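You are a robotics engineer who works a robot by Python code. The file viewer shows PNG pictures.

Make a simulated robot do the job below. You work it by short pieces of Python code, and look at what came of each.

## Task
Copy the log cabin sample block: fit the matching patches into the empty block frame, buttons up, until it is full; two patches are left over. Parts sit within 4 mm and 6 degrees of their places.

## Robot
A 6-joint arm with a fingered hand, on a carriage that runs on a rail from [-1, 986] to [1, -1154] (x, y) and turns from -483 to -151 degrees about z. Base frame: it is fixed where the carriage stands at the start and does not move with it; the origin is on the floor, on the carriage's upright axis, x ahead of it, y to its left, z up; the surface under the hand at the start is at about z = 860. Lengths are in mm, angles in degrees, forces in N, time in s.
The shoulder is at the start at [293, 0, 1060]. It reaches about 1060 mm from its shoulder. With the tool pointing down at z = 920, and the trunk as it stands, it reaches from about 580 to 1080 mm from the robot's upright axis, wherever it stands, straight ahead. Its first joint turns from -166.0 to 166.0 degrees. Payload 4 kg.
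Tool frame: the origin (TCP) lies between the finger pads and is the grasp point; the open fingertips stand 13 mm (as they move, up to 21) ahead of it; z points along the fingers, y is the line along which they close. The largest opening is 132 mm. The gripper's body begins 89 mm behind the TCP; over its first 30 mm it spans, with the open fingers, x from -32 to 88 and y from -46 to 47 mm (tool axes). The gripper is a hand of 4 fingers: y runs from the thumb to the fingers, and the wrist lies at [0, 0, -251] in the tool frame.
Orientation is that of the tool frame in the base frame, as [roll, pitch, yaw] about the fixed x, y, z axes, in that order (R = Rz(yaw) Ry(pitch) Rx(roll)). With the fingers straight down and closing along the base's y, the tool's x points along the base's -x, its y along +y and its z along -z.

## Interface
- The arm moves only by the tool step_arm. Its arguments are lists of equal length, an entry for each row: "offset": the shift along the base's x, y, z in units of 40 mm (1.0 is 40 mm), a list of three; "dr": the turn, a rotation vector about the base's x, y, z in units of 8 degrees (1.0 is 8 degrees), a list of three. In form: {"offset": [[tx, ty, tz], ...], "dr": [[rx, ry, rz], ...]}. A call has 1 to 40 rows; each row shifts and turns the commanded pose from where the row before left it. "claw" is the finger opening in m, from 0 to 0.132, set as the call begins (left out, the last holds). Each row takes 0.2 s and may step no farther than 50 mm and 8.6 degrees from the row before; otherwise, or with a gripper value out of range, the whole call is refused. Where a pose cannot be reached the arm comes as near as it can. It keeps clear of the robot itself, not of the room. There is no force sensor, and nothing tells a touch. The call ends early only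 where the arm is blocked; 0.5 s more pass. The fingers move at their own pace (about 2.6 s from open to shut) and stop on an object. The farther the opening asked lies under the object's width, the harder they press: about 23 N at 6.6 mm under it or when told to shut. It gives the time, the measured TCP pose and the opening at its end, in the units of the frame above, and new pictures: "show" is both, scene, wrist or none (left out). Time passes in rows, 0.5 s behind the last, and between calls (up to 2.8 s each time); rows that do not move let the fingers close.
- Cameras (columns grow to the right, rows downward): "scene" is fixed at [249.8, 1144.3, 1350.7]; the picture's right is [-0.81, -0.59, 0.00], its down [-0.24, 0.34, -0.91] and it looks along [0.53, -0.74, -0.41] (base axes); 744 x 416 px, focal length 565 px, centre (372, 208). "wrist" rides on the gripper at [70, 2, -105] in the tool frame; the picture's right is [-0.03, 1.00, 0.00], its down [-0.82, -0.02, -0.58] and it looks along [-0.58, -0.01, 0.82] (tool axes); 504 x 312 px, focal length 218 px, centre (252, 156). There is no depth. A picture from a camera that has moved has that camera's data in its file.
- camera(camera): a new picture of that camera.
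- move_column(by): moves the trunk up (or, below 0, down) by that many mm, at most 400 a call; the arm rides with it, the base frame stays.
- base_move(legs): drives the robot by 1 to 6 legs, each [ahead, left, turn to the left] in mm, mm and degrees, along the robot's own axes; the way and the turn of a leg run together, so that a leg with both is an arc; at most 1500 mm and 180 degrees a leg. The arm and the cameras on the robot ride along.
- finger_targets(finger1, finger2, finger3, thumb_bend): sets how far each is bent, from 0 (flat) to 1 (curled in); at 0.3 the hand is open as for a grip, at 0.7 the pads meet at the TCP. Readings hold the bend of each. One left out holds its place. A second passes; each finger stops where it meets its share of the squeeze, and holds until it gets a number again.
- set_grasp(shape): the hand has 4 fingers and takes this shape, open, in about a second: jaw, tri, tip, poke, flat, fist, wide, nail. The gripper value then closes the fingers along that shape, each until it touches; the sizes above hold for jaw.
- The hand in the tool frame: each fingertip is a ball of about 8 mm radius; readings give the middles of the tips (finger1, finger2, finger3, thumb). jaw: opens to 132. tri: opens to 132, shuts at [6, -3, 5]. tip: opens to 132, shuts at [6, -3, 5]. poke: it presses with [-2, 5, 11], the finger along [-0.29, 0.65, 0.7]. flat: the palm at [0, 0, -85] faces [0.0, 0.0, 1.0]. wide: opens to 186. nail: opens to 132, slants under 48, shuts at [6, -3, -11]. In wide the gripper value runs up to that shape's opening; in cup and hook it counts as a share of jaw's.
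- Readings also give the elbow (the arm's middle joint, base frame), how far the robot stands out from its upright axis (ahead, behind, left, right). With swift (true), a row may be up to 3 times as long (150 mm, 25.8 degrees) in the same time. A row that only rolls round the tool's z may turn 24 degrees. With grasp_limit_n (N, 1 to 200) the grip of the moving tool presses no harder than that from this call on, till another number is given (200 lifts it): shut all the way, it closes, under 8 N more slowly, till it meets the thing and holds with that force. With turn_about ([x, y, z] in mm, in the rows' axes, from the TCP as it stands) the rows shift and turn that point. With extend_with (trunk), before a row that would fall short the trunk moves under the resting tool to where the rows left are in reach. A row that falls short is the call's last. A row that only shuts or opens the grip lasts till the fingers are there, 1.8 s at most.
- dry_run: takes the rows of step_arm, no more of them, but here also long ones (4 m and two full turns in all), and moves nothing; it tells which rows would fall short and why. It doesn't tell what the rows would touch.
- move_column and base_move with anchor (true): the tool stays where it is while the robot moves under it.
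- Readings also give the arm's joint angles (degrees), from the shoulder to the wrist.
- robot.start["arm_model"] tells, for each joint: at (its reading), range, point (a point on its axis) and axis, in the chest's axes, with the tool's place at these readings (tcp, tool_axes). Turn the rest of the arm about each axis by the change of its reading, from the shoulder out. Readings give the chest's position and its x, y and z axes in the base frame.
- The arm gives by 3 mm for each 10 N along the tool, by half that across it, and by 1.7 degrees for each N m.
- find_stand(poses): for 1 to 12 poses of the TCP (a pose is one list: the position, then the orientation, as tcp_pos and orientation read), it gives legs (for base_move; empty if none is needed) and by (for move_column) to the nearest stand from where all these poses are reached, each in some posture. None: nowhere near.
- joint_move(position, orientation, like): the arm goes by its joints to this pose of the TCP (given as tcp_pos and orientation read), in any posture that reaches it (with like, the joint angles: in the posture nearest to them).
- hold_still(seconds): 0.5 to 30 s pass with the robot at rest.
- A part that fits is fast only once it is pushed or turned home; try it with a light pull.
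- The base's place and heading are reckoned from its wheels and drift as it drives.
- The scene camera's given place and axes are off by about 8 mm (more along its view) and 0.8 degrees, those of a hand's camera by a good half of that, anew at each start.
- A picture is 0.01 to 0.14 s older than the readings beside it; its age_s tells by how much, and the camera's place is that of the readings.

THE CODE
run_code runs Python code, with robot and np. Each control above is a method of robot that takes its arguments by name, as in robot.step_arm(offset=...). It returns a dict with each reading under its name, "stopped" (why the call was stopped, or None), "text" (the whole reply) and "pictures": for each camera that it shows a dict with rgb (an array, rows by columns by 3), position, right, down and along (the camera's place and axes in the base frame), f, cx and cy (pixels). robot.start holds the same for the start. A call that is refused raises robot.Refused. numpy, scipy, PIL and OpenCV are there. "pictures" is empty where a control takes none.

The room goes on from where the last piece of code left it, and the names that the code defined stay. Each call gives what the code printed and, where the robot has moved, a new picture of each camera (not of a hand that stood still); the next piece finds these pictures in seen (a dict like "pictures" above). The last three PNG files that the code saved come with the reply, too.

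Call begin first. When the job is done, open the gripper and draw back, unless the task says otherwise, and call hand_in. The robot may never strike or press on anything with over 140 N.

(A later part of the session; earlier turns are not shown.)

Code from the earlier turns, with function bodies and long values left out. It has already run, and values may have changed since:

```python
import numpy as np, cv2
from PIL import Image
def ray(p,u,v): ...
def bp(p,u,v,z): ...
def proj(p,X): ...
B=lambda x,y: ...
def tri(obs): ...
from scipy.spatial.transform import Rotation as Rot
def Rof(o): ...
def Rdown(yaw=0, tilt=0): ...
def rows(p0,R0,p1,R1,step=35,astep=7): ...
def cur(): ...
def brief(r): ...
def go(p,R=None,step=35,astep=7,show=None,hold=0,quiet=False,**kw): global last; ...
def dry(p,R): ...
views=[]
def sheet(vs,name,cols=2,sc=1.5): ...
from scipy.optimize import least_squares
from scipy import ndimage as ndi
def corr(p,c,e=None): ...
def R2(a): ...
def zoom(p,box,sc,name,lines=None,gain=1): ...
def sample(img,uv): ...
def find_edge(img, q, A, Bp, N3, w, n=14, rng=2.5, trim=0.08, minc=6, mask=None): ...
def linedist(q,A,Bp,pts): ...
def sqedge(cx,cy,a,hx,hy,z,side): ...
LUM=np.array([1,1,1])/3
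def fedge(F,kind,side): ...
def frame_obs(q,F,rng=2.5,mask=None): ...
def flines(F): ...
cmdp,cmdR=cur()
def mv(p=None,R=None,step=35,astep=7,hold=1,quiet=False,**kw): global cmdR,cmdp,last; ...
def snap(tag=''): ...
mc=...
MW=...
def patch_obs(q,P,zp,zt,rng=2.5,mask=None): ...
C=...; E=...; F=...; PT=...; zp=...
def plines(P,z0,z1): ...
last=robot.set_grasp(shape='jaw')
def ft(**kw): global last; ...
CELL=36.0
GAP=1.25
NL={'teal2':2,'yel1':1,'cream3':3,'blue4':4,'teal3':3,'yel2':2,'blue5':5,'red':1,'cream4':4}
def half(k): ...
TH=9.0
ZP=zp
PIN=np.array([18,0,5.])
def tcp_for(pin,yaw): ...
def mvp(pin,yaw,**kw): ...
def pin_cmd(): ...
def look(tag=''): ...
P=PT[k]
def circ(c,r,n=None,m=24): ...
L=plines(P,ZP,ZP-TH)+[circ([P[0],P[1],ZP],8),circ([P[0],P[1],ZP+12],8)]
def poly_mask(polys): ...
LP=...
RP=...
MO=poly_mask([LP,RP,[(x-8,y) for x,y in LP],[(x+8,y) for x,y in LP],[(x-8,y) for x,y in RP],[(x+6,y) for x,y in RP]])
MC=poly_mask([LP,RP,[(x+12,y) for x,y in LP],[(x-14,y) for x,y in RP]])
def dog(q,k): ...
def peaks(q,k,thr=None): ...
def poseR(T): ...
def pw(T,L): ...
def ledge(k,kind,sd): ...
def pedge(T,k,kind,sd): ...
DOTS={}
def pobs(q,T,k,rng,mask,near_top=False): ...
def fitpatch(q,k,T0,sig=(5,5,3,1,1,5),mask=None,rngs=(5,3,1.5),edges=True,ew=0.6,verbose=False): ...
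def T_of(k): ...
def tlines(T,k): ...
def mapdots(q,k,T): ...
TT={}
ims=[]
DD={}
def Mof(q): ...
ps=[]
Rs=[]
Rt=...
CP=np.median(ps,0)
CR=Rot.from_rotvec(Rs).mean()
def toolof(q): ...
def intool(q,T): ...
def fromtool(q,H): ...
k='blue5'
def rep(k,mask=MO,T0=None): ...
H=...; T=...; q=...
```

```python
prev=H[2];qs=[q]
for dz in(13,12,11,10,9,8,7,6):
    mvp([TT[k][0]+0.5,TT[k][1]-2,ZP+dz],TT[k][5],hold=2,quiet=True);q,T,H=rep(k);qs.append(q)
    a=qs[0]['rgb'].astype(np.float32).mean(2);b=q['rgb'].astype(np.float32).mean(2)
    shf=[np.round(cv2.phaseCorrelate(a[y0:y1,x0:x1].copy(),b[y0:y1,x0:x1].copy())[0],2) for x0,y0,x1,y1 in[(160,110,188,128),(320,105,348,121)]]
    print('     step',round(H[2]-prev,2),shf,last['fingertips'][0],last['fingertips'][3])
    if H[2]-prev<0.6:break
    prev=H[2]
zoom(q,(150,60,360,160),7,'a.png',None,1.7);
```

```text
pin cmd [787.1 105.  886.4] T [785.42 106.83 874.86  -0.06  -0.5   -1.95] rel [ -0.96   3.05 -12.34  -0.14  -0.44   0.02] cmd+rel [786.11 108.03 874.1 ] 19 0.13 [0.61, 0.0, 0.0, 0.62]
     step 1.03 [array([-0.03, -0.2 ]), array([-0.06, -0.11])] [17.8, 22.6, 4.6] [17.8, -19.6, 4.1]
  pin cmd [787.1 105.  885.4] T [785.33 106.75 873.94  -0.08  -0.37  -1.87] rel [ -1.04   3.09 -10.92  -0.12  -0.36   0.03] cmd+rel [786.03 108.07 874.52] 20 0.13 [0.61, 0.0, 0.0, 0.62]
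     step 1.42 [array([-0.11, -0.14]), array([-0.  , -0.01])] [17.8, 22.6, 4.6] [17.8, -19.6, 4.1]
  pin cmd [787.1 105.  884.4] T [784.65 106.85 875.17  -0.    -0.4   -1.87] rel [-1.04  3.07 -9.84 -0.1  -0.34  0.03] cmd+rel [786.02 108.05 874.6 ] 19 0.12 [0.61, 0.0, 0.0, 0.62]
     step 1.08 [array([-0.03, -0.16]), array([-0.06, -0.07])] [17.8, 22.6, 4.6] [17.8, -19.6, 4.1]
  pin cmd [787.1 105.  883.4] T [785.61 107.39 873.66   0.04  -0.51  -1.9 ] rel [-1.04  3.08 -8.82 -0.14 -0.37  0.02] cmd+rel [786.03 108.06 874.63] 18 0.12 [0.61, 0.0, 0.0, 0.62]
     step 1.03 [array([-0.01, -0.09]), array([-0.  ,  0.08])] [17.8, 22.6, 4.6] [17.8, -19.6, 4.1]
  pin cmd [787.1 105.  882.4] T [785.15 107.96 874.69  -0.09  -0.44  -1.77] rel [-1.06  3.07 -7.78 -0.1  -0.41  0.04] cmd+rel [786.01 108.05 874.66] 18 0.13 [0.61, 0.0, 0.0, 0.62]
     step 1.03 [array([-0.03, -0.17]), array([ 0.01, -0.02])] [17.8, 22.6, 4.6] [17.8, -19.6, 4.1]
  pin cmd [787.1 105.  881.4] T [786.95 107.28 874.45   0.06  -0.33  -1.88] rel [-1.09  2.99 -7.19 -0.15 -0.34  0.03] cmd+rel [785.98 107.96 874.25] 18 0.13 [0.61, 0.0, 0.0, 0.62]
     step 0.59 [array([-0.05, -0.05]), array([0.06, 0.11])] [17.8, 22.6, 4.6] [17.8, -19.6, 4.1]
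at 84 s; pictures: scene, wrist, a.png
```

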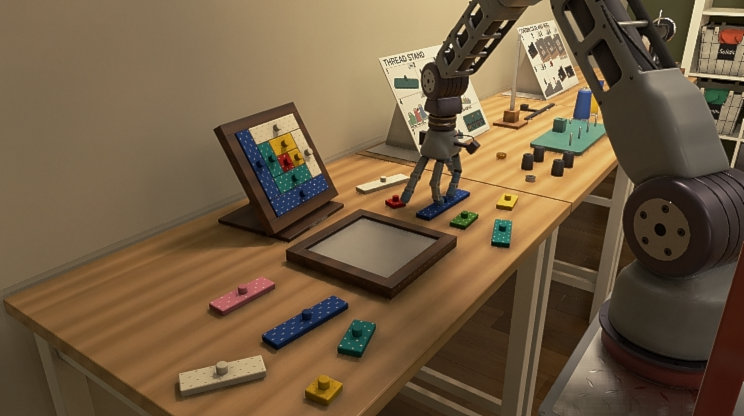

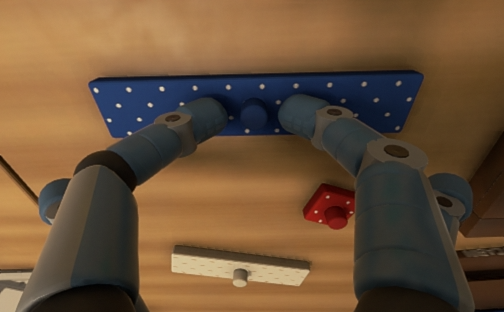

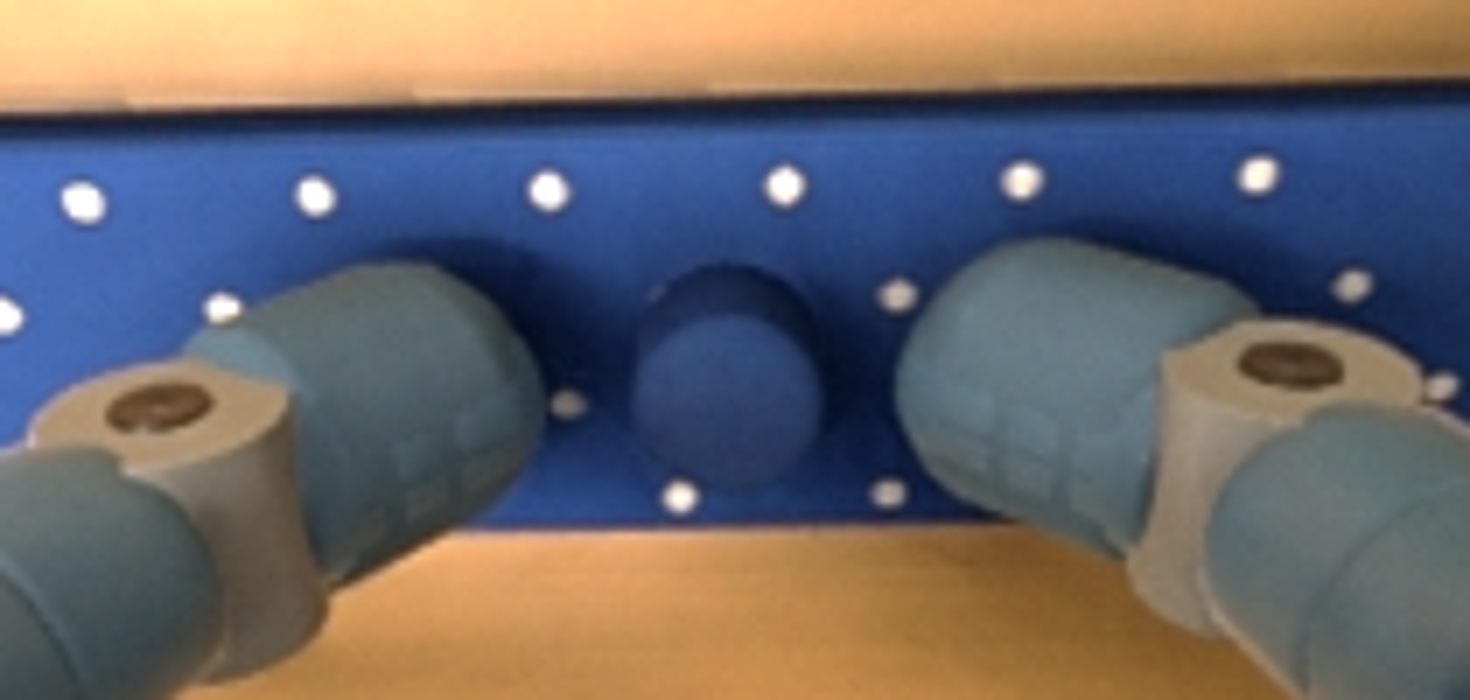

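```python
pc=pin_cmd();mvp(pc+[-1,0.3,1.0],TT[k][5],hold=2,quiet=True);q,T,H=rep(k)
ft(finger1=0.70,thumb_bend=0.70);last=robot.hold_still(seconds=0.5)
q,T,H=rep(k,MC);a1=zoom(q,(150,60,360,160),7,None,None,1.7)
mvp(pin_cmd()+[0,0,25],TT[k][5],step=8,hold=2)
q=look();q,T,H=rep(k,MC,fromtool(q,H));a2=zoom(q,(150,60,360,160),7,None,None,1.7)
Image.fromarray(np.vstack([a1,a2])).save('a.png')
```

```text
pin cmd [786.1 105.3 882.4] T [784.98 106.3  875.71   0.04  -0.45  -1.81] rel [-0.42  2.19 -8.12 -0.07 -0.36  0.04] cmd+rel [785.64 107.47 874.32] 18 0.12 [0.61, 0.0, 0.0, 0.62]
{'finger1': 0.7, 'thumb_bend': 0.7} w 9.6 [0.62, 0.0, 0.0, 0.7] [[17.8, 19.0, 7.6], [-18.2, 104.2, -12.3], [-18.2, -104.0, -13.3], [19.0, -5.1, 3.6]] None
  pin cmd [786.1 105.3 882.4] T [787.42 108.38 873.49   0.01   0.27  -1.64] rel [  0.36   2.21 -12.35  -0.14   0.14   0.12] cmd+rel [786.43 107.49 870.1 ] 0 None [0.63, 0.0, 0.0, 0.7]
t 87.5 cmd [804.1 104.7 912.4] err [-1.3  0.2 -0.4] [ 0.1  -0.   -0.03] w 11.8
  pin cmd [786.1 105.3 907.4] T [786.75 105.51 897.76  -0.74  -0.13   0.84] rel [  0.82  -0.34 -10.23  -0.88  -0.08   2.68] cmd+rel [786.88 104.94 897.21] 19 0.11 [0.67, 0.0, 0.0, 0.68]
at 88 s; pictures: scene, wrist, a.png
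```

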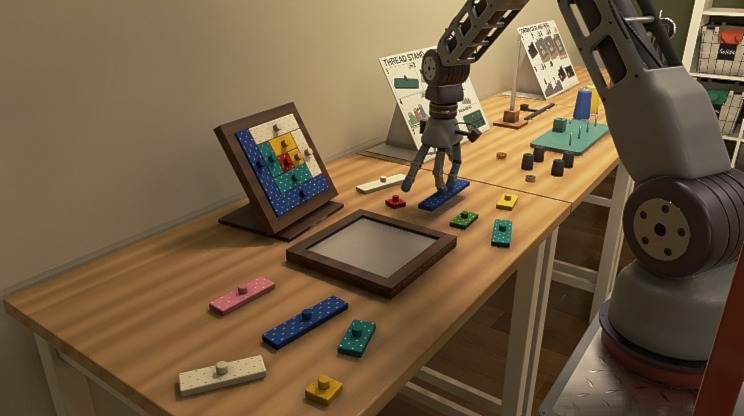

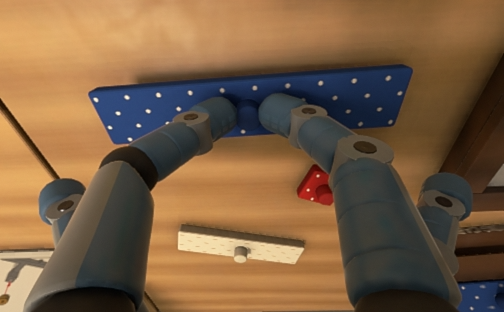

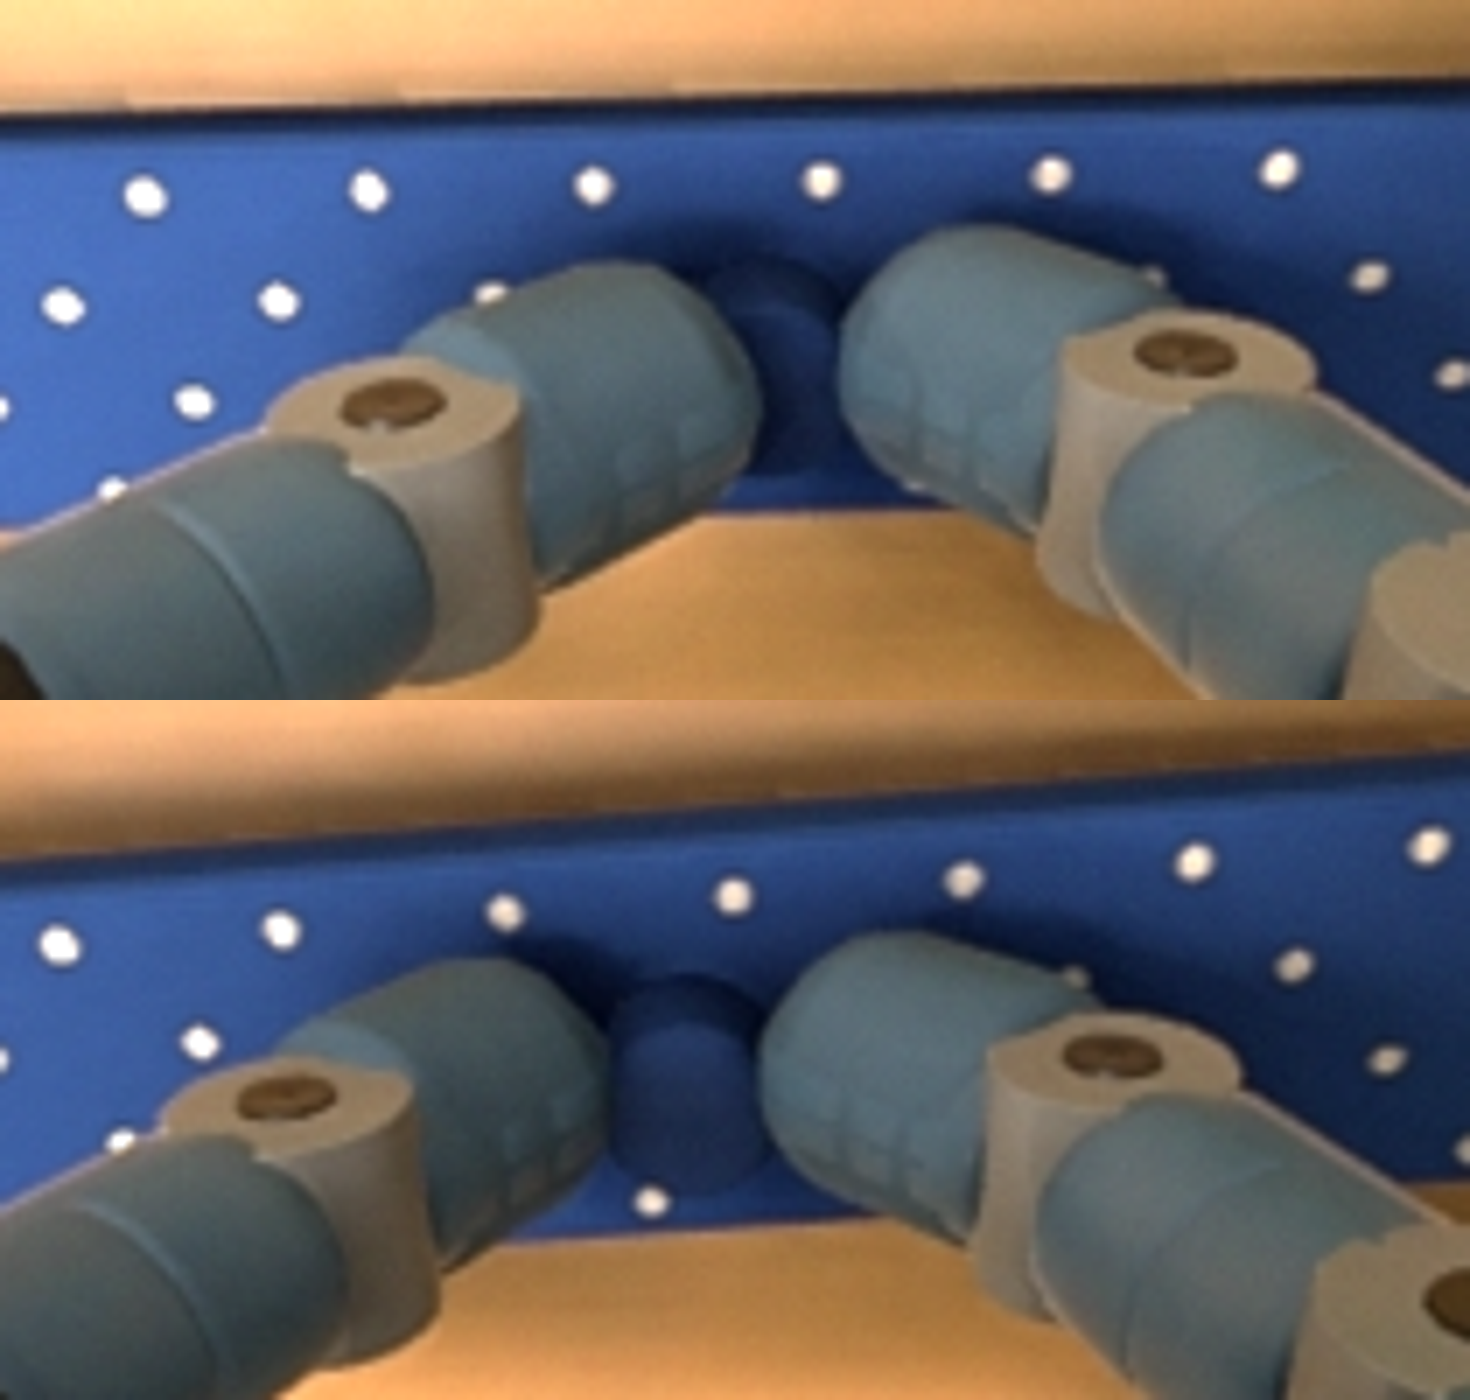

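```python
def held(k,H,quiet=False):
    q=look(k);T,inf=fitpatch(q,k,fromtool(q,H),mask=MC,sig=(3,3,3,3,3,3));H2=intool(q,T)
    if not quiet: print('  held',H2.round(2),inf['nd'],inf['rd'],last['bend'],last['width'])
    return q,T,H2
mvp(pin_cmd()+[0,0,25],TT[k][5],step=10,hold=2);q,T,H=held(k,H)
last=robot.hold_still(seconds=3);q,T,H=held(k,H)
print(last['fingertips'])
```

```text
t 88.6 cmd [804.1 104.7 937.4] err [0.3 0.2 1. ] [ 0.1  -0.   -0.03] w 11.8
  held [  0.83  -0.34 -10.23  -0.89  -0.13   2.69] 19 0.11 [0.67, 0.0, 0.0, 0.68] 11.8
  held [  0.83  -0.34 -10.23  -0.89  -0.13   2.69] 19 0.11 [0.67, 0.0, 0.0, 0.68] 11.8
[[18.1, 12.2, 7.2], [-18.2, 104.2, -12.3], [-18.2, -104.0, -13.3], [16.7, -14.3, 7.0]]
at 92 s; pictures: scene, wrist
```

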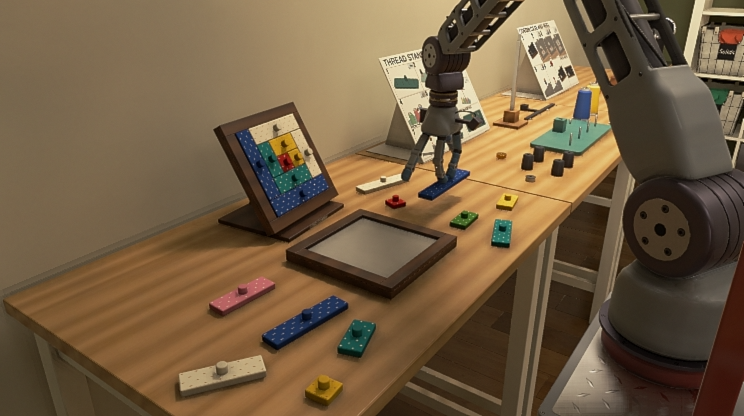

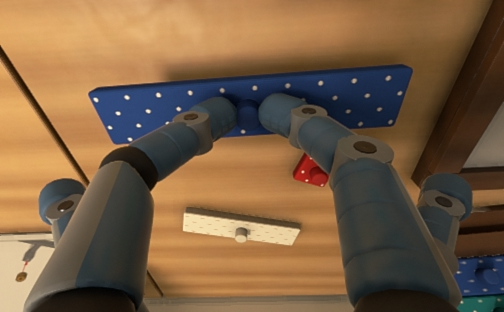

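```python
PLACED={}
ZF=F[6]+TH   # top of a patch that lies in the frame
def f2w(u,v): return F[:2]+R2(F[3])@np.array([u,v],float)
def w2f(T): return np.r_[R2(F[3]).T@(T[:2]-F[:2]),T[2]-ZF,T[3],T[4],T[5]-F[3]]
def boxmask(q,T,k,grow=2.0):
    hx,hy=half(k);m=np.zeros((312,504),np.uint8)
    for pts in([[sx*(hx+grow),sy*(hy+grow),z] for sx in(-1,1) for sy in(-1,1) for z in(0,-TH)],[[sx*9,sy*9,z] for sx in(-1,1) for sy in(-1,1) for z in(0,13)]):
        W=pw(T,pts)
        if ((W-q['position'])@q['along']).min()<10: continue
        cv2.fillConvexPoly(m,cv2.convexHull(np.round(proj(q,W)).astype(np.int32)),1)
    return m>0
def frame_obs2(q,rng,mask):
    img=q['rgb'].astype(float);obs=[]
    for side in range(4):
        A,Bp,N=fedge(F,'ot',side);dd=(q['position']-A)@N
        def fe(kind,w,r):
            A,Bp,N=fedge(F,kind,side)
            # clip to the part in front of the camera
            da,db=(A-q['position'])@q['along'],(Bp-q['position'])@q['along']
            if max(da,db)<40:return
            if da<40:A=A+(Bp-A)*(40-da)/(db-da)
            elif db<40:Bp=Bp+(A-Bp)*(40-db)/(da-db)
            pts=find_edge(img,q,A,Bp,N,w,n=40,rng=r,trim=0.03,mask=mask)
            if len(pts)>2: obs.append((kind+str(side),A,Bp,pts))
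        if dd<-3: fe('ot',LUM,rng)
        elif dd>25 and side==2: fe('ob',LUM,rng)
        A,Bp,N=fedge(F,'it',side);dd=(q['position']-A)@N
        if dd>3: fe('it',-LUM,rng)
        elif dd<-50:
            fe('it',[1,0,0],min(rng,2))
    return obs
def localize(q,mask,heldT=None,k=None,rngs=(5,3,1.5),usedots=True,sp=1.5,sa=0.15):
    e=np.zeros(6);Z=np.zeros(6);pks={kk:peaks(q,kk) for kk in PLACED} if usedots else {}
    m0=mask|boxmask(q,heldT,k) if heldT is not None else mask.copy()
    for rng in rngs:
        qq=corr(q,Z,e);m=m0.copy()
        for kk,T in PLACED.items(): m|=boxmask(qq,T,kk,grow=2.0)
        ob=frame_obs2(qq,rng,m);dl=[];du=[]
        for kk,pk in pks.items():
            Wd=pw(PLACED[kk],DOTS[kk]);Wd=Wd[(Wd-qq['position'])@qq['along']>30]
            if not len(Wd) or not len(pk):continue
            uv=proj(qq,Wd);D=np.linalg.norm(uv[:,None]-pk[None],axis=2);j=D.argmin(1);ok=(D.min(1)<rng)&~m0[pk[j,1].astype(int),pk[j,0].astype(int)]
            dl+=list(Wd[ok]);du+=list(pk[j[ok]])
        dl=np.array(dl).reshape(-1,3);du=np.array(du).reshape(-1,2)
        def res(x):
            qq=corr(q,Z,x)
            return np.concatenate([linedist(qq,A,Bp,pts)/0.5 for _,A,Bp,pts in ob]+[((proj(qq,dl)-du)/0.35).ravel(),x/[sp,sp,sp,sa,sa,sa]])
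        e=least_squares(res,e,loss='soft_l1').x
    qq=corr(q,Z,e)
    inf=[(n,len(pts),round(float(np.median(linedist(qq,A,Bp,pts))),2)) for n,A,Bp,pts in ob]
    if len(dl): inf.append(('dots',len(dl),round(float(np.median(np.linalg.norm(proj(qq,dl)-du,axis=1))),2)))
    return qq,e,inf
def goal(u,v,dz,a): return np.r_[f2w(u,v),ZF+dz,0,0,F[3]+a]
def pose_for(G,H):
    Rr=Rot.from_euler('xyz',G[3:],degrees=True)*Rot.from_euler('xyz',H[3:],degrees=True).inv()
    Rt=Rr*Rdown(0);return G[:3]-Rr.apply(H[:3])-Rt.apply(PIN),Rt
def measure(k,H,verbose=True):
    q,T,H=held(k,H,quiet=True);qq,e,inf=localize(q,MC,T,k);T=fromtool(qq,H)
    print('  in frame',w2f(T).round(2),'H',H.round(2),last['bend'],last['width'])
    if verbose: print('     e',e.round(2),inf)
    return qq,T,H
def servo(T,G,rot=True,**kw):
    dR=Rot.from_euler('xyz',G[3:],degrees=True)*Rot.from_euler('xyz',T[3:],degrees=True).inv() if rot else Rot.identity()
    p=G[:3]+dR.apply(cmdp-T[:3]);mv(p,dR*cmdR,**{**dict(hold=2,quiet=True,step=8),**kw})
def show(qq,T,k,name='a.png',box=(0,0,504,312),sc=3):
    L=flines(F)[:8]+([pedge(T,k,kd,sd)[:2] for kd in'tb' for sd in range(4)] if T is not None else [])
    L=[np.linspace(l[0],l[1],30) for l in L];L=[l[(l-qq['position'])@qq['along']>20] for l in L]
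    return zoom(qq,box,sc,name,[l for l in L if len(l)>1],1.4)
G=goal(-71.0,0,40,0);mv(*pose_for(G,H),step=20,hold=2)
qq,T,H=measure(k,H)
servo(T,goal(-71.0,0,14,0));qq,T,H=measure(k,H);show(qq,T,k);
```

```text
t 95.1 cmd [729.9 379.9 943.6] err [ 1.9 -1.4  0.8] [-0.08 -0.07 -0.5 ] w 0.2
  in frame [-70.77   0.26  39.89  -3.71   0.37  -0.49] H [ -0.67   1.39 -10.91  -4.52   0.44   2.6 ] [0.7, 0.0, 0.0, 0.7] 0.2
     e [-0.16  0.16  0.15 -0.08 -0.03  0.04] [('ot0', 36, 0.11), ('it0', 39, -0.11), ('ot1', 6, 0.14), ('it2', 39, -0.01), ('ot3', 14, -0.09), ('it3', 17, 0.14)]
  in frame [-65.02   1.8    5.41  -4.12   0.16   3.16] H [  5.33   2.52 -17.94  -8.41   0.82   5.74] [0.7, 0.0, 0.0, 0.7] 0.3
     e [ 0.38 -1.25 -0.34 -0.03 -0.01  0.15] [('ot0', 35, 0.1), ('it0', 38, -0.16), ('ot1', 15, 0.1), ('it2', 37, 0.01), ('ot3', 8, -0.2), ('it3', 15, 0.24)]
at 97 s; pictures: scene, wrist, a.png
```

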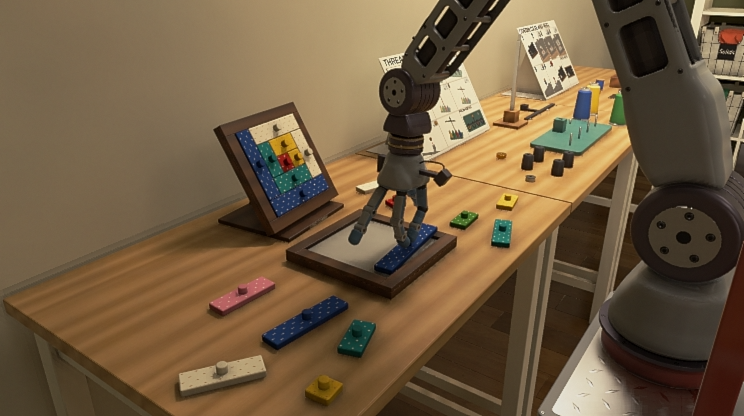

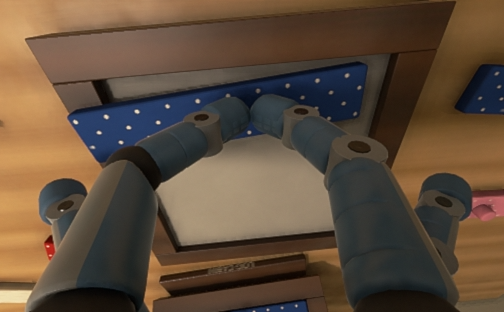

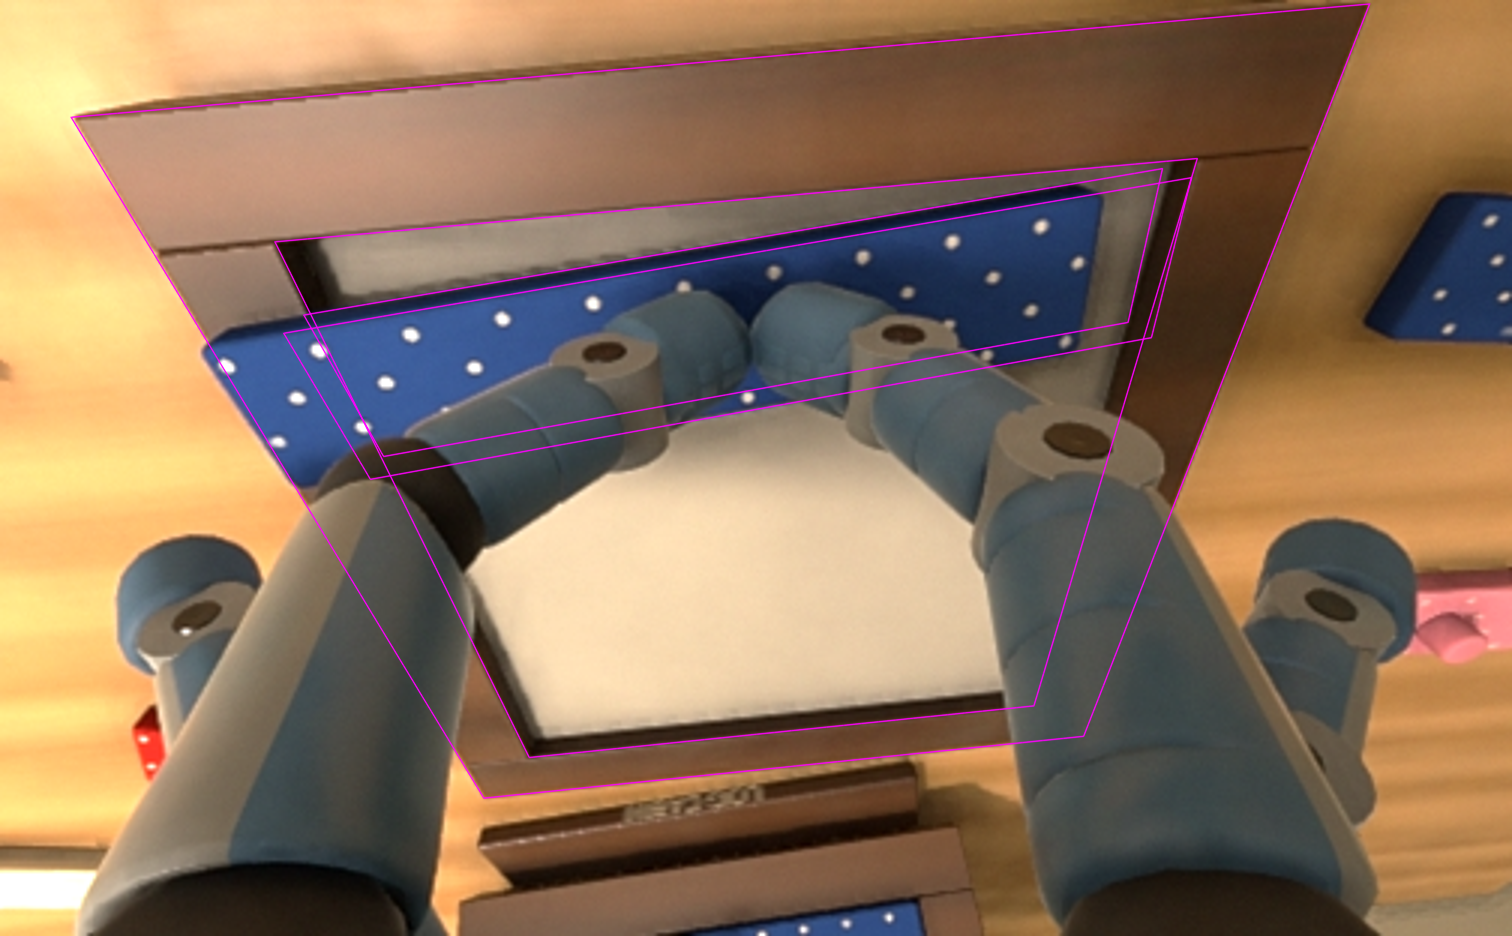

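```python
mvp(pin_cmd()+[0,0,35],0,step=15,hold=1)
ft(finger1=0.45,thumb_bend=0.45)
mvp([700,378,935],0,hold=2)
q=look('blue5 fallen');qq,e,inf=localize(q,MO);print(e.round(2),inf)
T,inf=fitpatch(qq,k,goal(-64,-11,4,3.5)+[0,0,0,-2.5,0,0],rngs=(6,4,2,1.5),sig=(8,8,5,5,5,5),verbose=True);print(w2f(T).round(2))
show(qq,T,k)
# button size from oblique views
ims=[]
for i,kk in[(14,'cream4'),(15,'cream4'),(16,'cream4'),(17,'cream4'),(10,'cream3'),(9,'yel1'),(14,'yel2'),(4,'red')]:
    q=corr(views[i],C,E[i]);Tk,_=fitpatch(q,kk,TT[kk],sig=(2,2,.3,.1,.1,1),mask=MW,rngs=(2,1.5));u=proj(q,Tk[:3]).astype(int)
    ims.append(zoom(q,(u[0]-16,u[1]-13,u[0]+16,u[1]+19),12,None,[pw(Tk,circ([0,0,z],7.25)) for z in(0,10)],1.3))
Image.fromarray(np.vstack([np.hstack(ims[:4]),np.hstack(ims[4:])])).save('b.png')
```

```text
t 97.8 cmd [729.6 379.7 952.7] err [0.2 0.4 1. ] [ 0.3 -0.3 -0.6] w 0.7
{'finger1': 0.45, 'thumb_bend': 0.45} w 68.9 [0.52, 0.0, 0.0, 0.4] [[17.5, 37.2, 6.5], [-18.2, 104.2, -12.3], [-18.2, -104.0, -13.3], [17.9, -46.5, 3.2]] None
t 100.2 cmd [718. 378. 940.] err [ 0.5 -0.1  0.1] [ 0.4 -0.2  0. ] w 73.1
[-0.82  0.32 -0.81  0.03 -0.11  0.07] [('ot0', 39, 0.07), ('it0', 40, -0.12), ('ot1', 9, -0.07), ('it1', 14, 0.17), ('it2', 28, -0.05), ('ot3', 17, -0.11), ('it3', 24, 0.14)]
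blue5 [720.04 363.92 894.45  -2.79   0.12   4.22] {'nd': 26, 'rd': 0.19, 'e': [('t0', 38, -0.12), ('t1', 3, -0.16), ('b2', 44, -0.04), ('t3', 3, -0.3)]}
[-63.85 -16.55   6.06  -2.79   0.12   3.53]
at 100 s; pictures: scene, wrist, a.png, b.png
```

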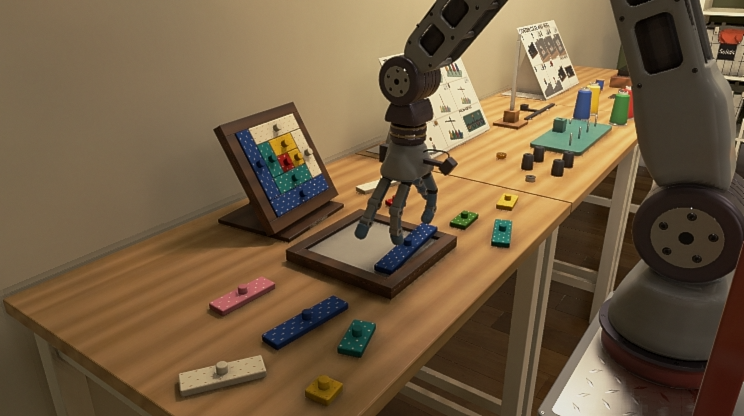

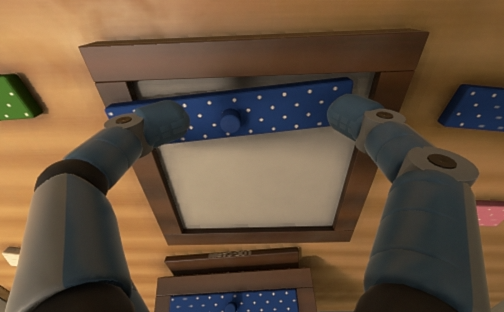

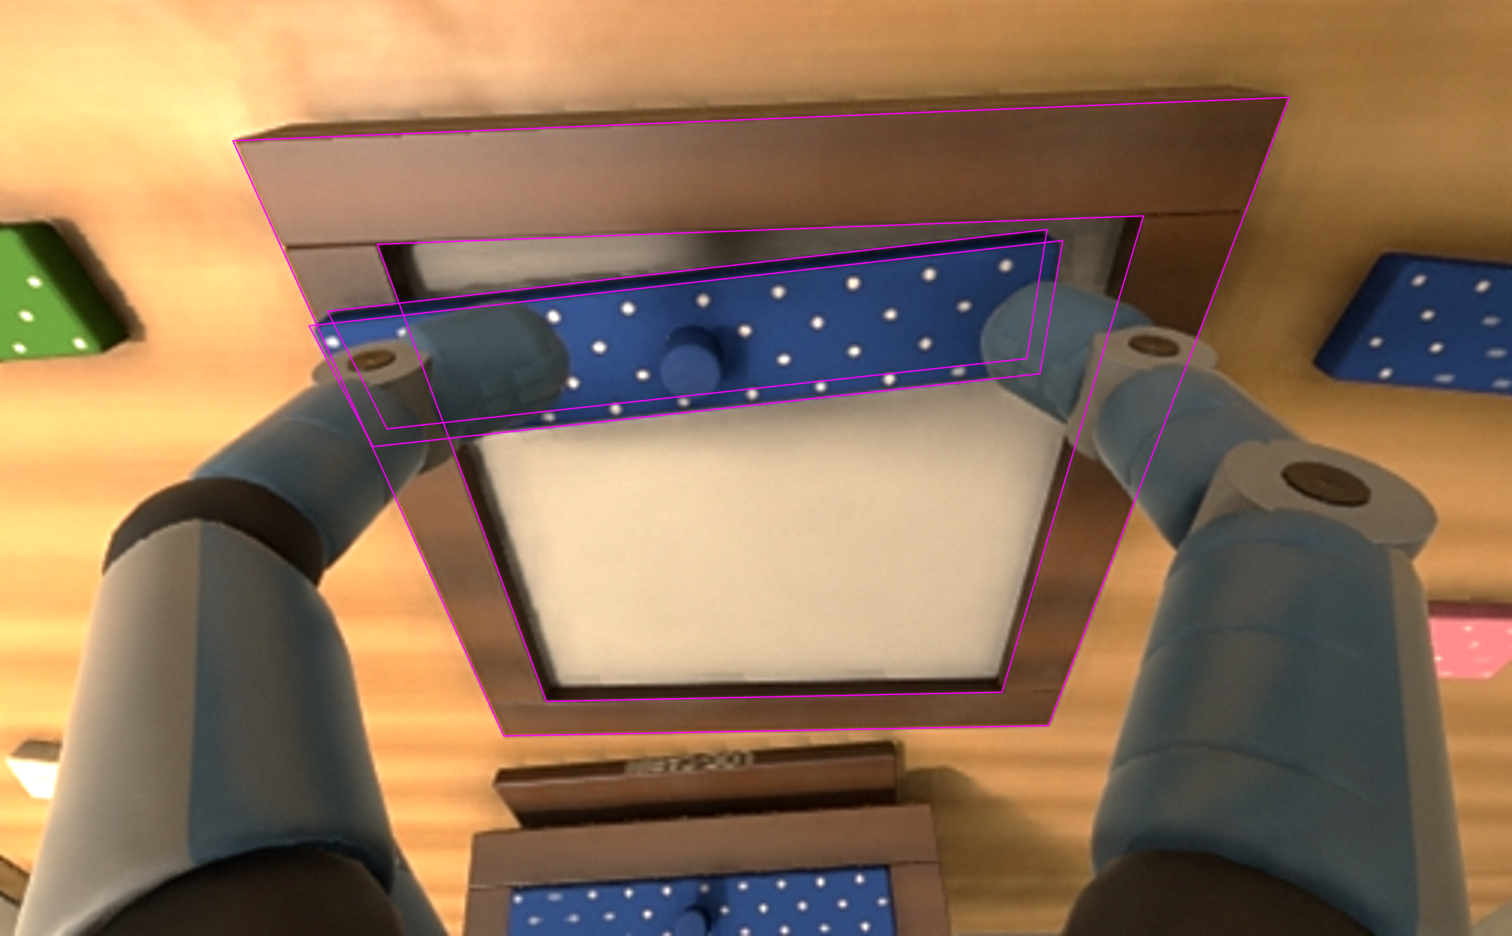

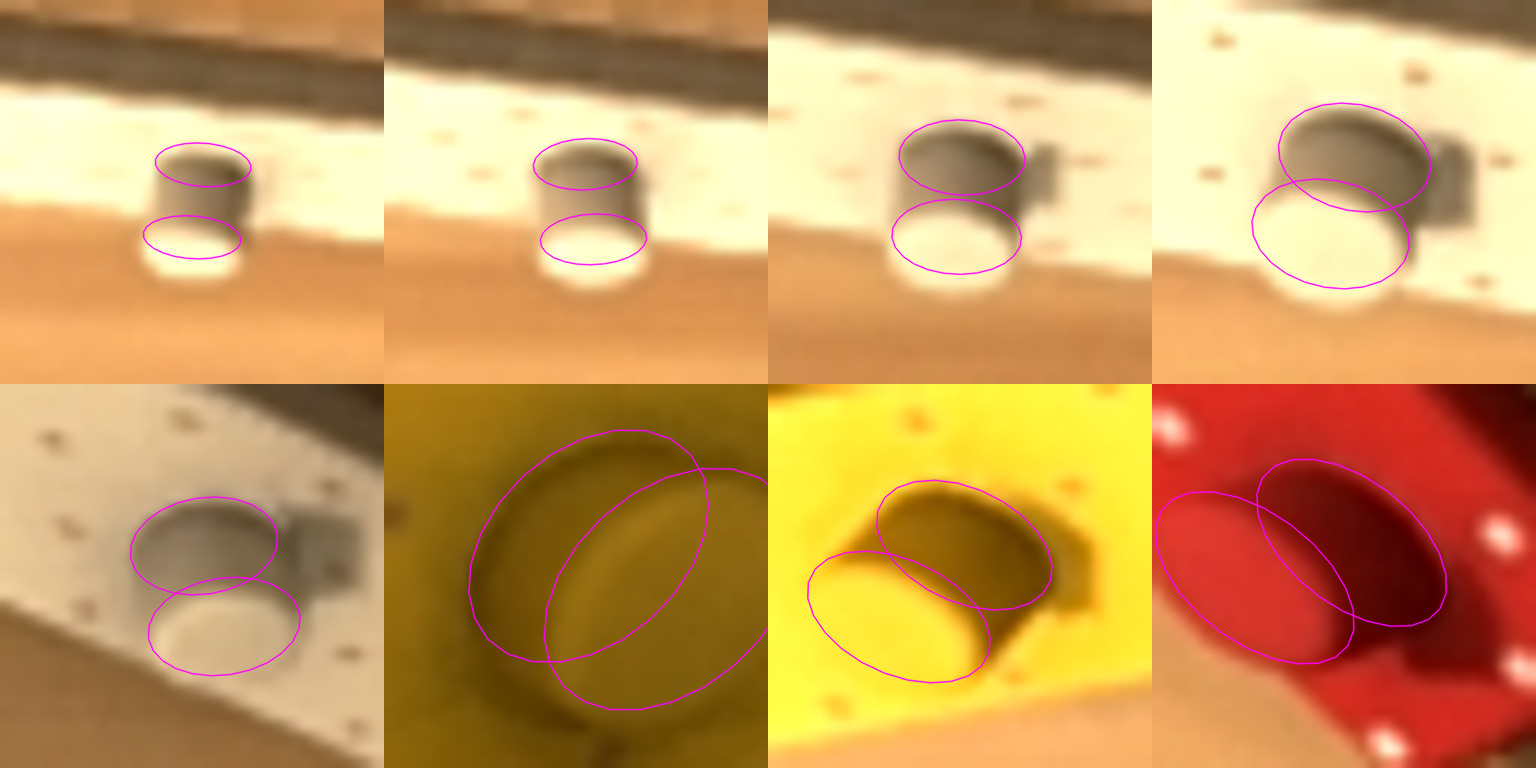

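```python
TT['blue5']=T
def fpin(q):
    # image positions of the two hinge pins (dark spots) on the pinching fingers
    im=q['rgb'].astype(float);out=[]
    g=ndi.gaussian_filter(im[...,2],(1.5,3))-ndi.gaussian_filter(im[...,2],(4,8))
    for x0,x1,y0,y1 in[(150,215,113,123),(292,355,107,117)]:
        w=g[y0:y1,x0:x1];y,x=np.unravel_index(w.argmin(),w.shape);y+=y0;x+=x0
        dx=(g[y,x-1]-g[y,x+1])/2/(g[y,x-1]-2*g[y,x]+g[y,x+1]);out.append(round(x+.5+dx,1))
    return out
def fs(b1,b2=None,wait=0.5,quiet=False):
    global last
    last=robot.finger_targets(finger1=b1,thumb_bend=b1 if b2 is None else b2)
    if wait:last=robot.hold_still(seconds=wait)
    if not quiet:
        q=robot.camera(camera='wrist')['pictures']['wrist']
        print(b1,b2,'w',last['width'],last['bend'],last['fingertips'][0],last['fingertips'][3],fpin(q))
for b in(0.60,0.60,0.62,0.63,0.64,0.65,0.655,0.66,0.665,0.67,0.68,0.69,0.70,0.66,0.63,0.61): fs(b)
```

```text
0.6 None w 31.6 [0.6, 0.0, 0.0, 0.6] [17.9, 25.4, 5.3] [17.5, -22.0, 4.3] [np.float64(168.4), np.float64(338.3)]
0.6 None w 30.7 [0.6, 0.0, 0.0, 0.61] [17.9, 25.4, 5.3] [18.2, -21.6, 3.7] [np.float64(170.0), np.float64(338.3)]
0.62 None w 24.3 [0.62, 0.0, 0.0, 0.63] [18.7, 21.2, 4.8] [17.8, -18.2, 4.0] [np.float64(176.0), np.float64(330.5)]
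0.63 None w 21.6 [0.63, 0.0, 0.0, 0.63] [18.3, 19.3, 4.8] [18.0, -18.0, 3.4] [np.float64(178.0), np.float64(327.0)]
0.64 None w 18.9 [0.64, 0.0, 0.0, 0.64] [17.7, 18.2, 4.6] [18.2, -14.9, 3.8] [np.float64(181.7), np.float64(324.8)]
0.65 None w 15.8 [0.65, 0.0, 0.0, 0.65] [18.0, 16.0, 5.2] [17.8, -14.0, 3.9] [np.float64(184.8), np.float64(321.2)]
0.655 None w 15.8 [0.65, 0.0, 0.0, 0.65] [18.0, 16.0, 5.2] [17.8, -14.0, 3.9] [np.float64(184.8), np.float64(321.2)]
0.66 None w 12.0 [0.66, 0.0, 0.0, 0.66] [17.5, 15.0, 5.2] [17.9, -12.6, 4.1] [np.float64(188.6), np.float64(317.3)]
0.665 None w 12.0 [0.66, 0.0, 0.0, 0.66] [17.5, 15.0, 5.2] [17.9, -12.6, 4.1] [np.float64(188.6), np.float64(317.3)]
0.67 None w 9.4 [0.67, 0.0, 0.0, 0.67] [17.6, 13.0, 5.1] [17.5, -12.2, 3.5] [np.float64(190.6), np.float64(313.7)]
0.68 None w 6.8 [0.68, 0.0, 0.0, 0.69] [17.8, 10.4, 6.0] [18.4, -9.6, 5.1] [np.float64(195.1), np.float64(310.6)]
0.69 None w 3.9 [0.69, 0.0, 0.0, 0.69] [17.8, 8.7, 5.1] [18.4, -9.6, 5.1] [np.float64(197.1), np.float64(306.7)]
0.7 None w 0.9 [0.7, 0.0, 0.0, 0.7] [18.2, 8.0, 5.0] [18.1, -8.4, 5.6] [np.float64(201.5), np.float64(303.6)]
0.66 None w 12.4 [0.66, 0.0, 0.0, 0.67] [17.4, 14.7, 5.2] [18.0, -13.7, 3.8] [np.float64(188.8), np.float64(318.1)]
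0.63 None w 22.1 [0.63, 0.0, 0.0, 0.64] [17.7, 19.5, 5.8] [18.5, -17.6, 4.2] [np.float64(178.7), np.float64(327.7)]
0.61 None w 27.7 [0.61, 0.0, 0.0, 0.62] [18.6, 23.2, 5.2] [17.8, -19.4, 4.1] [np.float64(172.1), np.float64(333.2)]
at 123 s; pictures: scene, wrist
```

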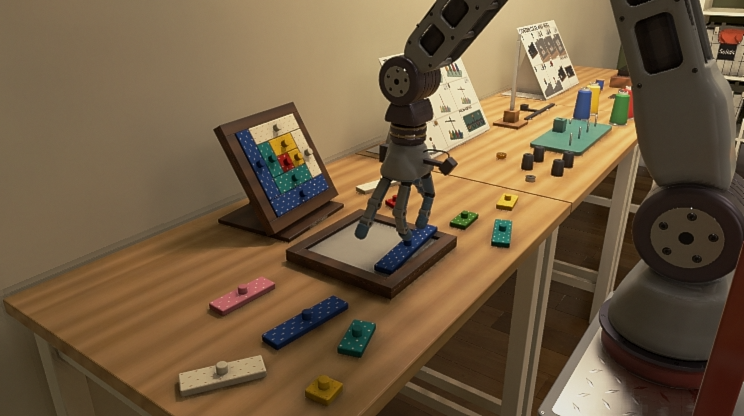

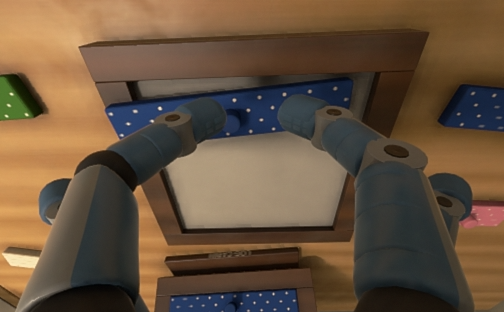

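```python
def approach(k,Hd,heights=(25,10,3,0,0),mask=MO):
    T=TT[k].copy()
    up=lambda h:Hd-np.array([0,0,h,0,0,0])
    mv(*pose_for(T,up(heights[0])),step=20,hold=2,quiet=True);Hp=up(heights[0])
    for h in list(heights[1:])+[None]:
        q=look(k);T,inf=fitpatch(q,k,fromtool(q,Hp),mask=mask,sig=(4,4,3,.6,.6,3));H=intool(q,T)
        print('  rel',H.round(2),inf['nd'],inf['rd'])
        if h is None: return q,T,H
        # move so that the patch comes to up(h)
        p0,R0=toolof(q);p1,R1=pose_for(T,up(h));dR=R1*R0.inv()
        if h<heights[1]:
            dR=Rot.identity();p1=T[:3]-(R0*Rdown(0).inv()).apply(up(h)[:3])-R0.apply(PIN)
        mv(cmdp+p1-p0,dR*cmdR,step=10,hold=2,quiet=True);Hp=up(h)
Hd=np.array([0,2.8,-8.0,-1.5,-0.4,0])
q,T,H=approach(k,Hd)
ims=[zoom(q,(170,75,340,150),4.4,None,None,1.7)]
for b in(0.63,0.64,0.65,0.66,0.67):
    fs(b);q,T,H=held(k,H);ims.append(zoom(q,(170,75,340,150),4.4,None,None,1.7))
Image.fromarray(np.vstack([np.hstack(ims[i:i+2]) for i in range(0,6,2)])).save('a.png')
```

```text
rel [ -0.2    3.29 -32.76  -1.78  -0.72   0.09] 24 0.09
  rel [  0.31   2.53 -18.46  -1.31  -0.27   0.15] 21 0.13
  rel [  0.06   2.76 -10.24  -1.28  -0.33   0.18] 18 0.12
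  rel [ 0.04  2.68 -8.22 -1.27 -0.29  0.16] 18 0.11
  rel [-0.54  3.53 -7.17 -1.31 -0.2   0.17] 18 0.14
0.63 None w 21.3 [0.63, 0.0, 0.0, 0.63] [17.1, 20.6, 4.8] [17.9, -16.9, 4.1] [np.float64(179.6), np.float64(327.2)]
  held [-0.49  3.53 -7.24 -1.32 -0.13  0.15] 20 0.13 [0.63, 0.0, 0.0, 0.63] 21.3
0.64 None w 18.6 [0.64, 0.0, 0.0, 0.64] [17.9, 17.8, 4.8] [18.2, -15.3, 3.4] [np.float64(181.6), np.float64(323.6)]
  held [-0.48  3.52 -7.25 -1.31 -0.13  0.16] 20 0.13 [0.64, 0.0, 0.0, 0.64] 18.6
0.65 None w 15.4 [0.65, 0.0, 0.0, 0.65] [17.9, 16.1, 5.3] [18.1, -14.4, 4.6] [np.float64(185.4), np.float64(320.6)]
  held [-0.35  2.27 -7.26 -1.28 -0.19  0.22] 20 0.11 [0.65, 0.0, 0.0, 0.65] 15.4
0.66 None w 10.8 [0.64, 0.0, 0.0, 0.78] [17.9, 17.1, 4.5] [18.4, -7.8, 1.2] [np.float64(195.5), np.float64(324.7)]
  held [ 0.06  5.14 -6.52 -1.7  -0.38  1.  ] 19 0.13 [0.64, 0.0, 0.0, 0.78] 10.8
0.67 None w 42.1 [0.67, 0.0, 0.0, 0.41] [17.8, 12.9, 5.2] [18.0, -44.0, 4.7] [np.float64(186.9), np.float64(314.4)]
  held [ 0.55  6.44 -7.55 -6.67  3.96 -1.34] 1 0.04 [0.67, 0.0, 0.0, 0.41] 42.1
at 135 s; pictures: scene, wrist, a.png
```

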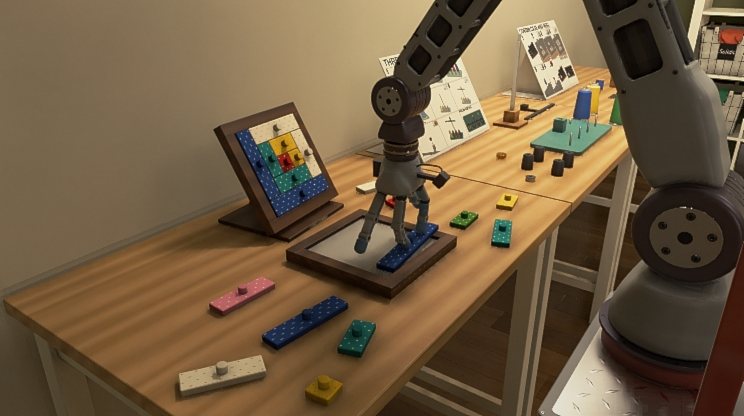

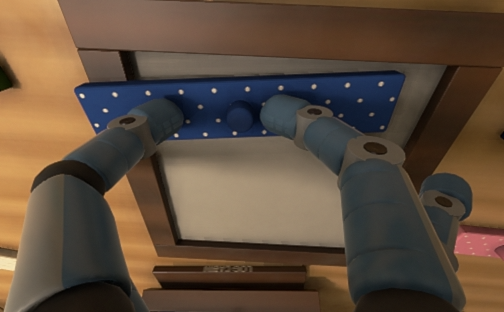

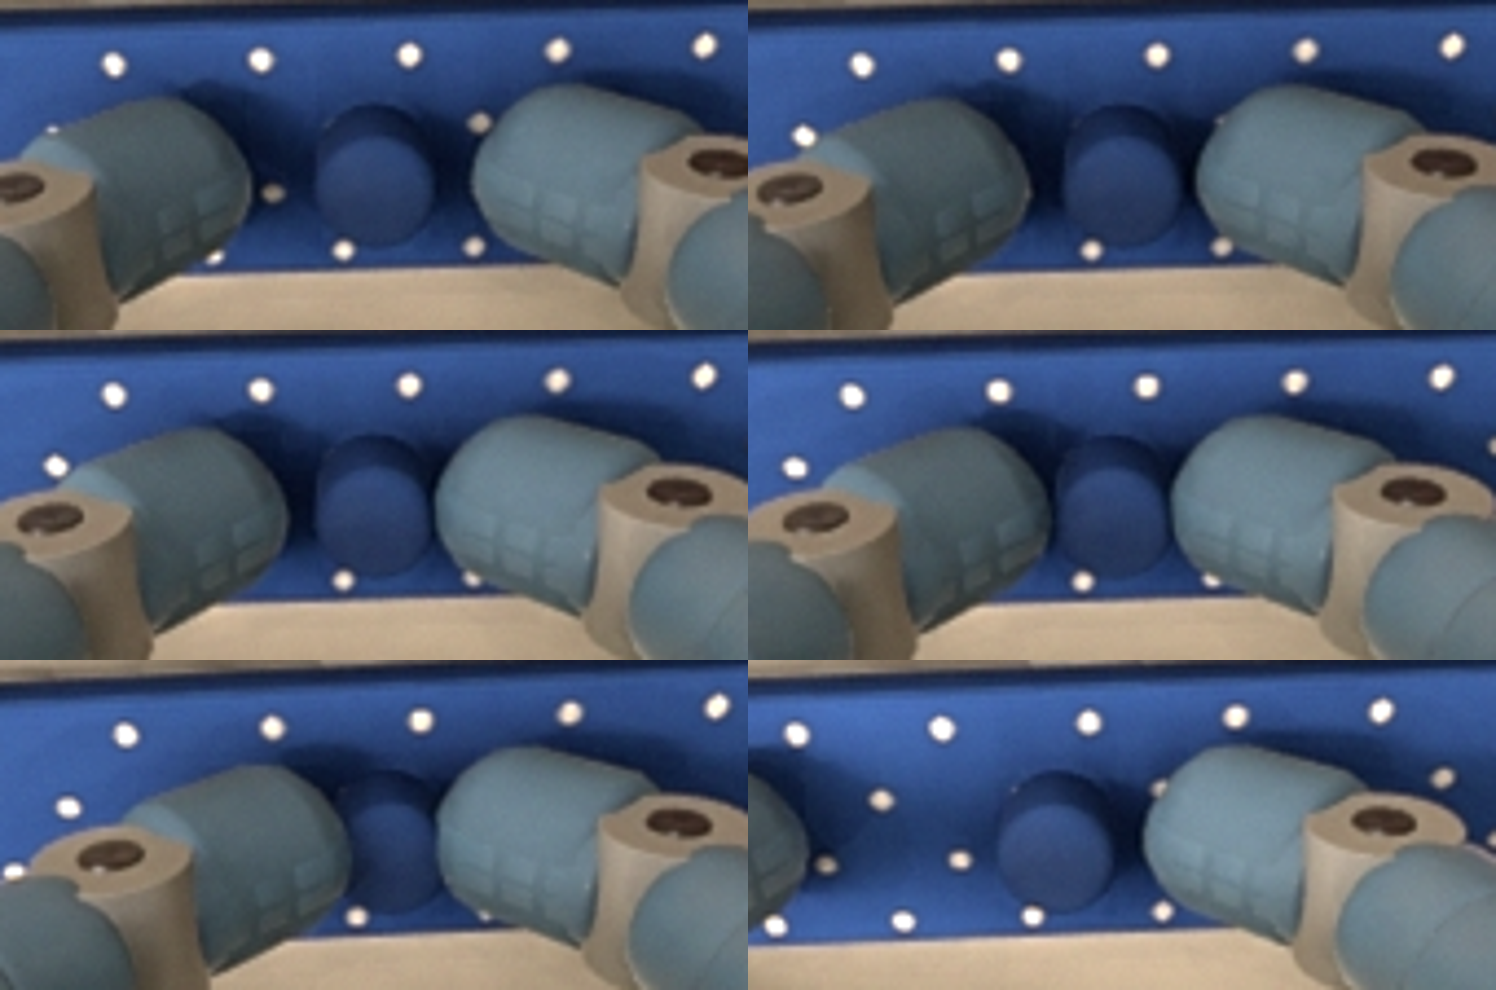

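```python
print(last['text'])
for i in range(3):
    last=robot.hold_still(seconds=0.5);print(last['width'],last['bend'],last['fingertips'])
```

```text
t: 135.0
tcp_pos: [737.7, 361.5, 906.8]
orientation: [-178.5, -0.2, -175.9]
width: 42.1
shape: fingers
bend: [0.67, 0.0, 0.0, 0.41]
fingertips: [[17.8, 12.9, 5.2], [-18.2, 104.2, -12.3], [-18.2, -104.0, -13.3], [18.0, -44.0, 4.7]]
joint angles: [0.6, 21.4, 0.0, 122.6, -2.6, 35.9, -92.4]
elbow: [483.8, 371.8, 1440.4]
trunk travel left (down, up): [-375.0, 253.0]
robot x, y, heading: [-1.6, 371.5, 0.2]
stands out: [789.0, 300.0, 842.0, 1758.0]
chest position: [292.5, 374.0, 1058.7]
chest axes: [[1.0, 0.0014, 0.0], [-0.0014, 1.0, 0.0], [0.0, 0.0, 1.0]]
42.1 [0.67, 0.0, 0.0, 0.41] [[17.8, 12.9, 5.2], [-18.2, 104.2, -12.3], [-18.2, -104.0, -13.3], [18.0, -44.0, 4.7]]
42.1 [0.67, 0.0, 0.0, 0.41] [[17.8, 12.9, 5.2], [-18.2, 104.2, -12.3], [-18.2, -104.0, -13.3], [18.0, -44.0, 4.7]]
42.1 [0.67, 0.0, 0.0, 0.41] [[17.8, 12.9, 5.2], [-18.2, 104.2, -12.3], [-18.2, -104.0, -13.3], [18.0, -44.0, 4.7]]
at 136 s; pictures: scene, wrist
```

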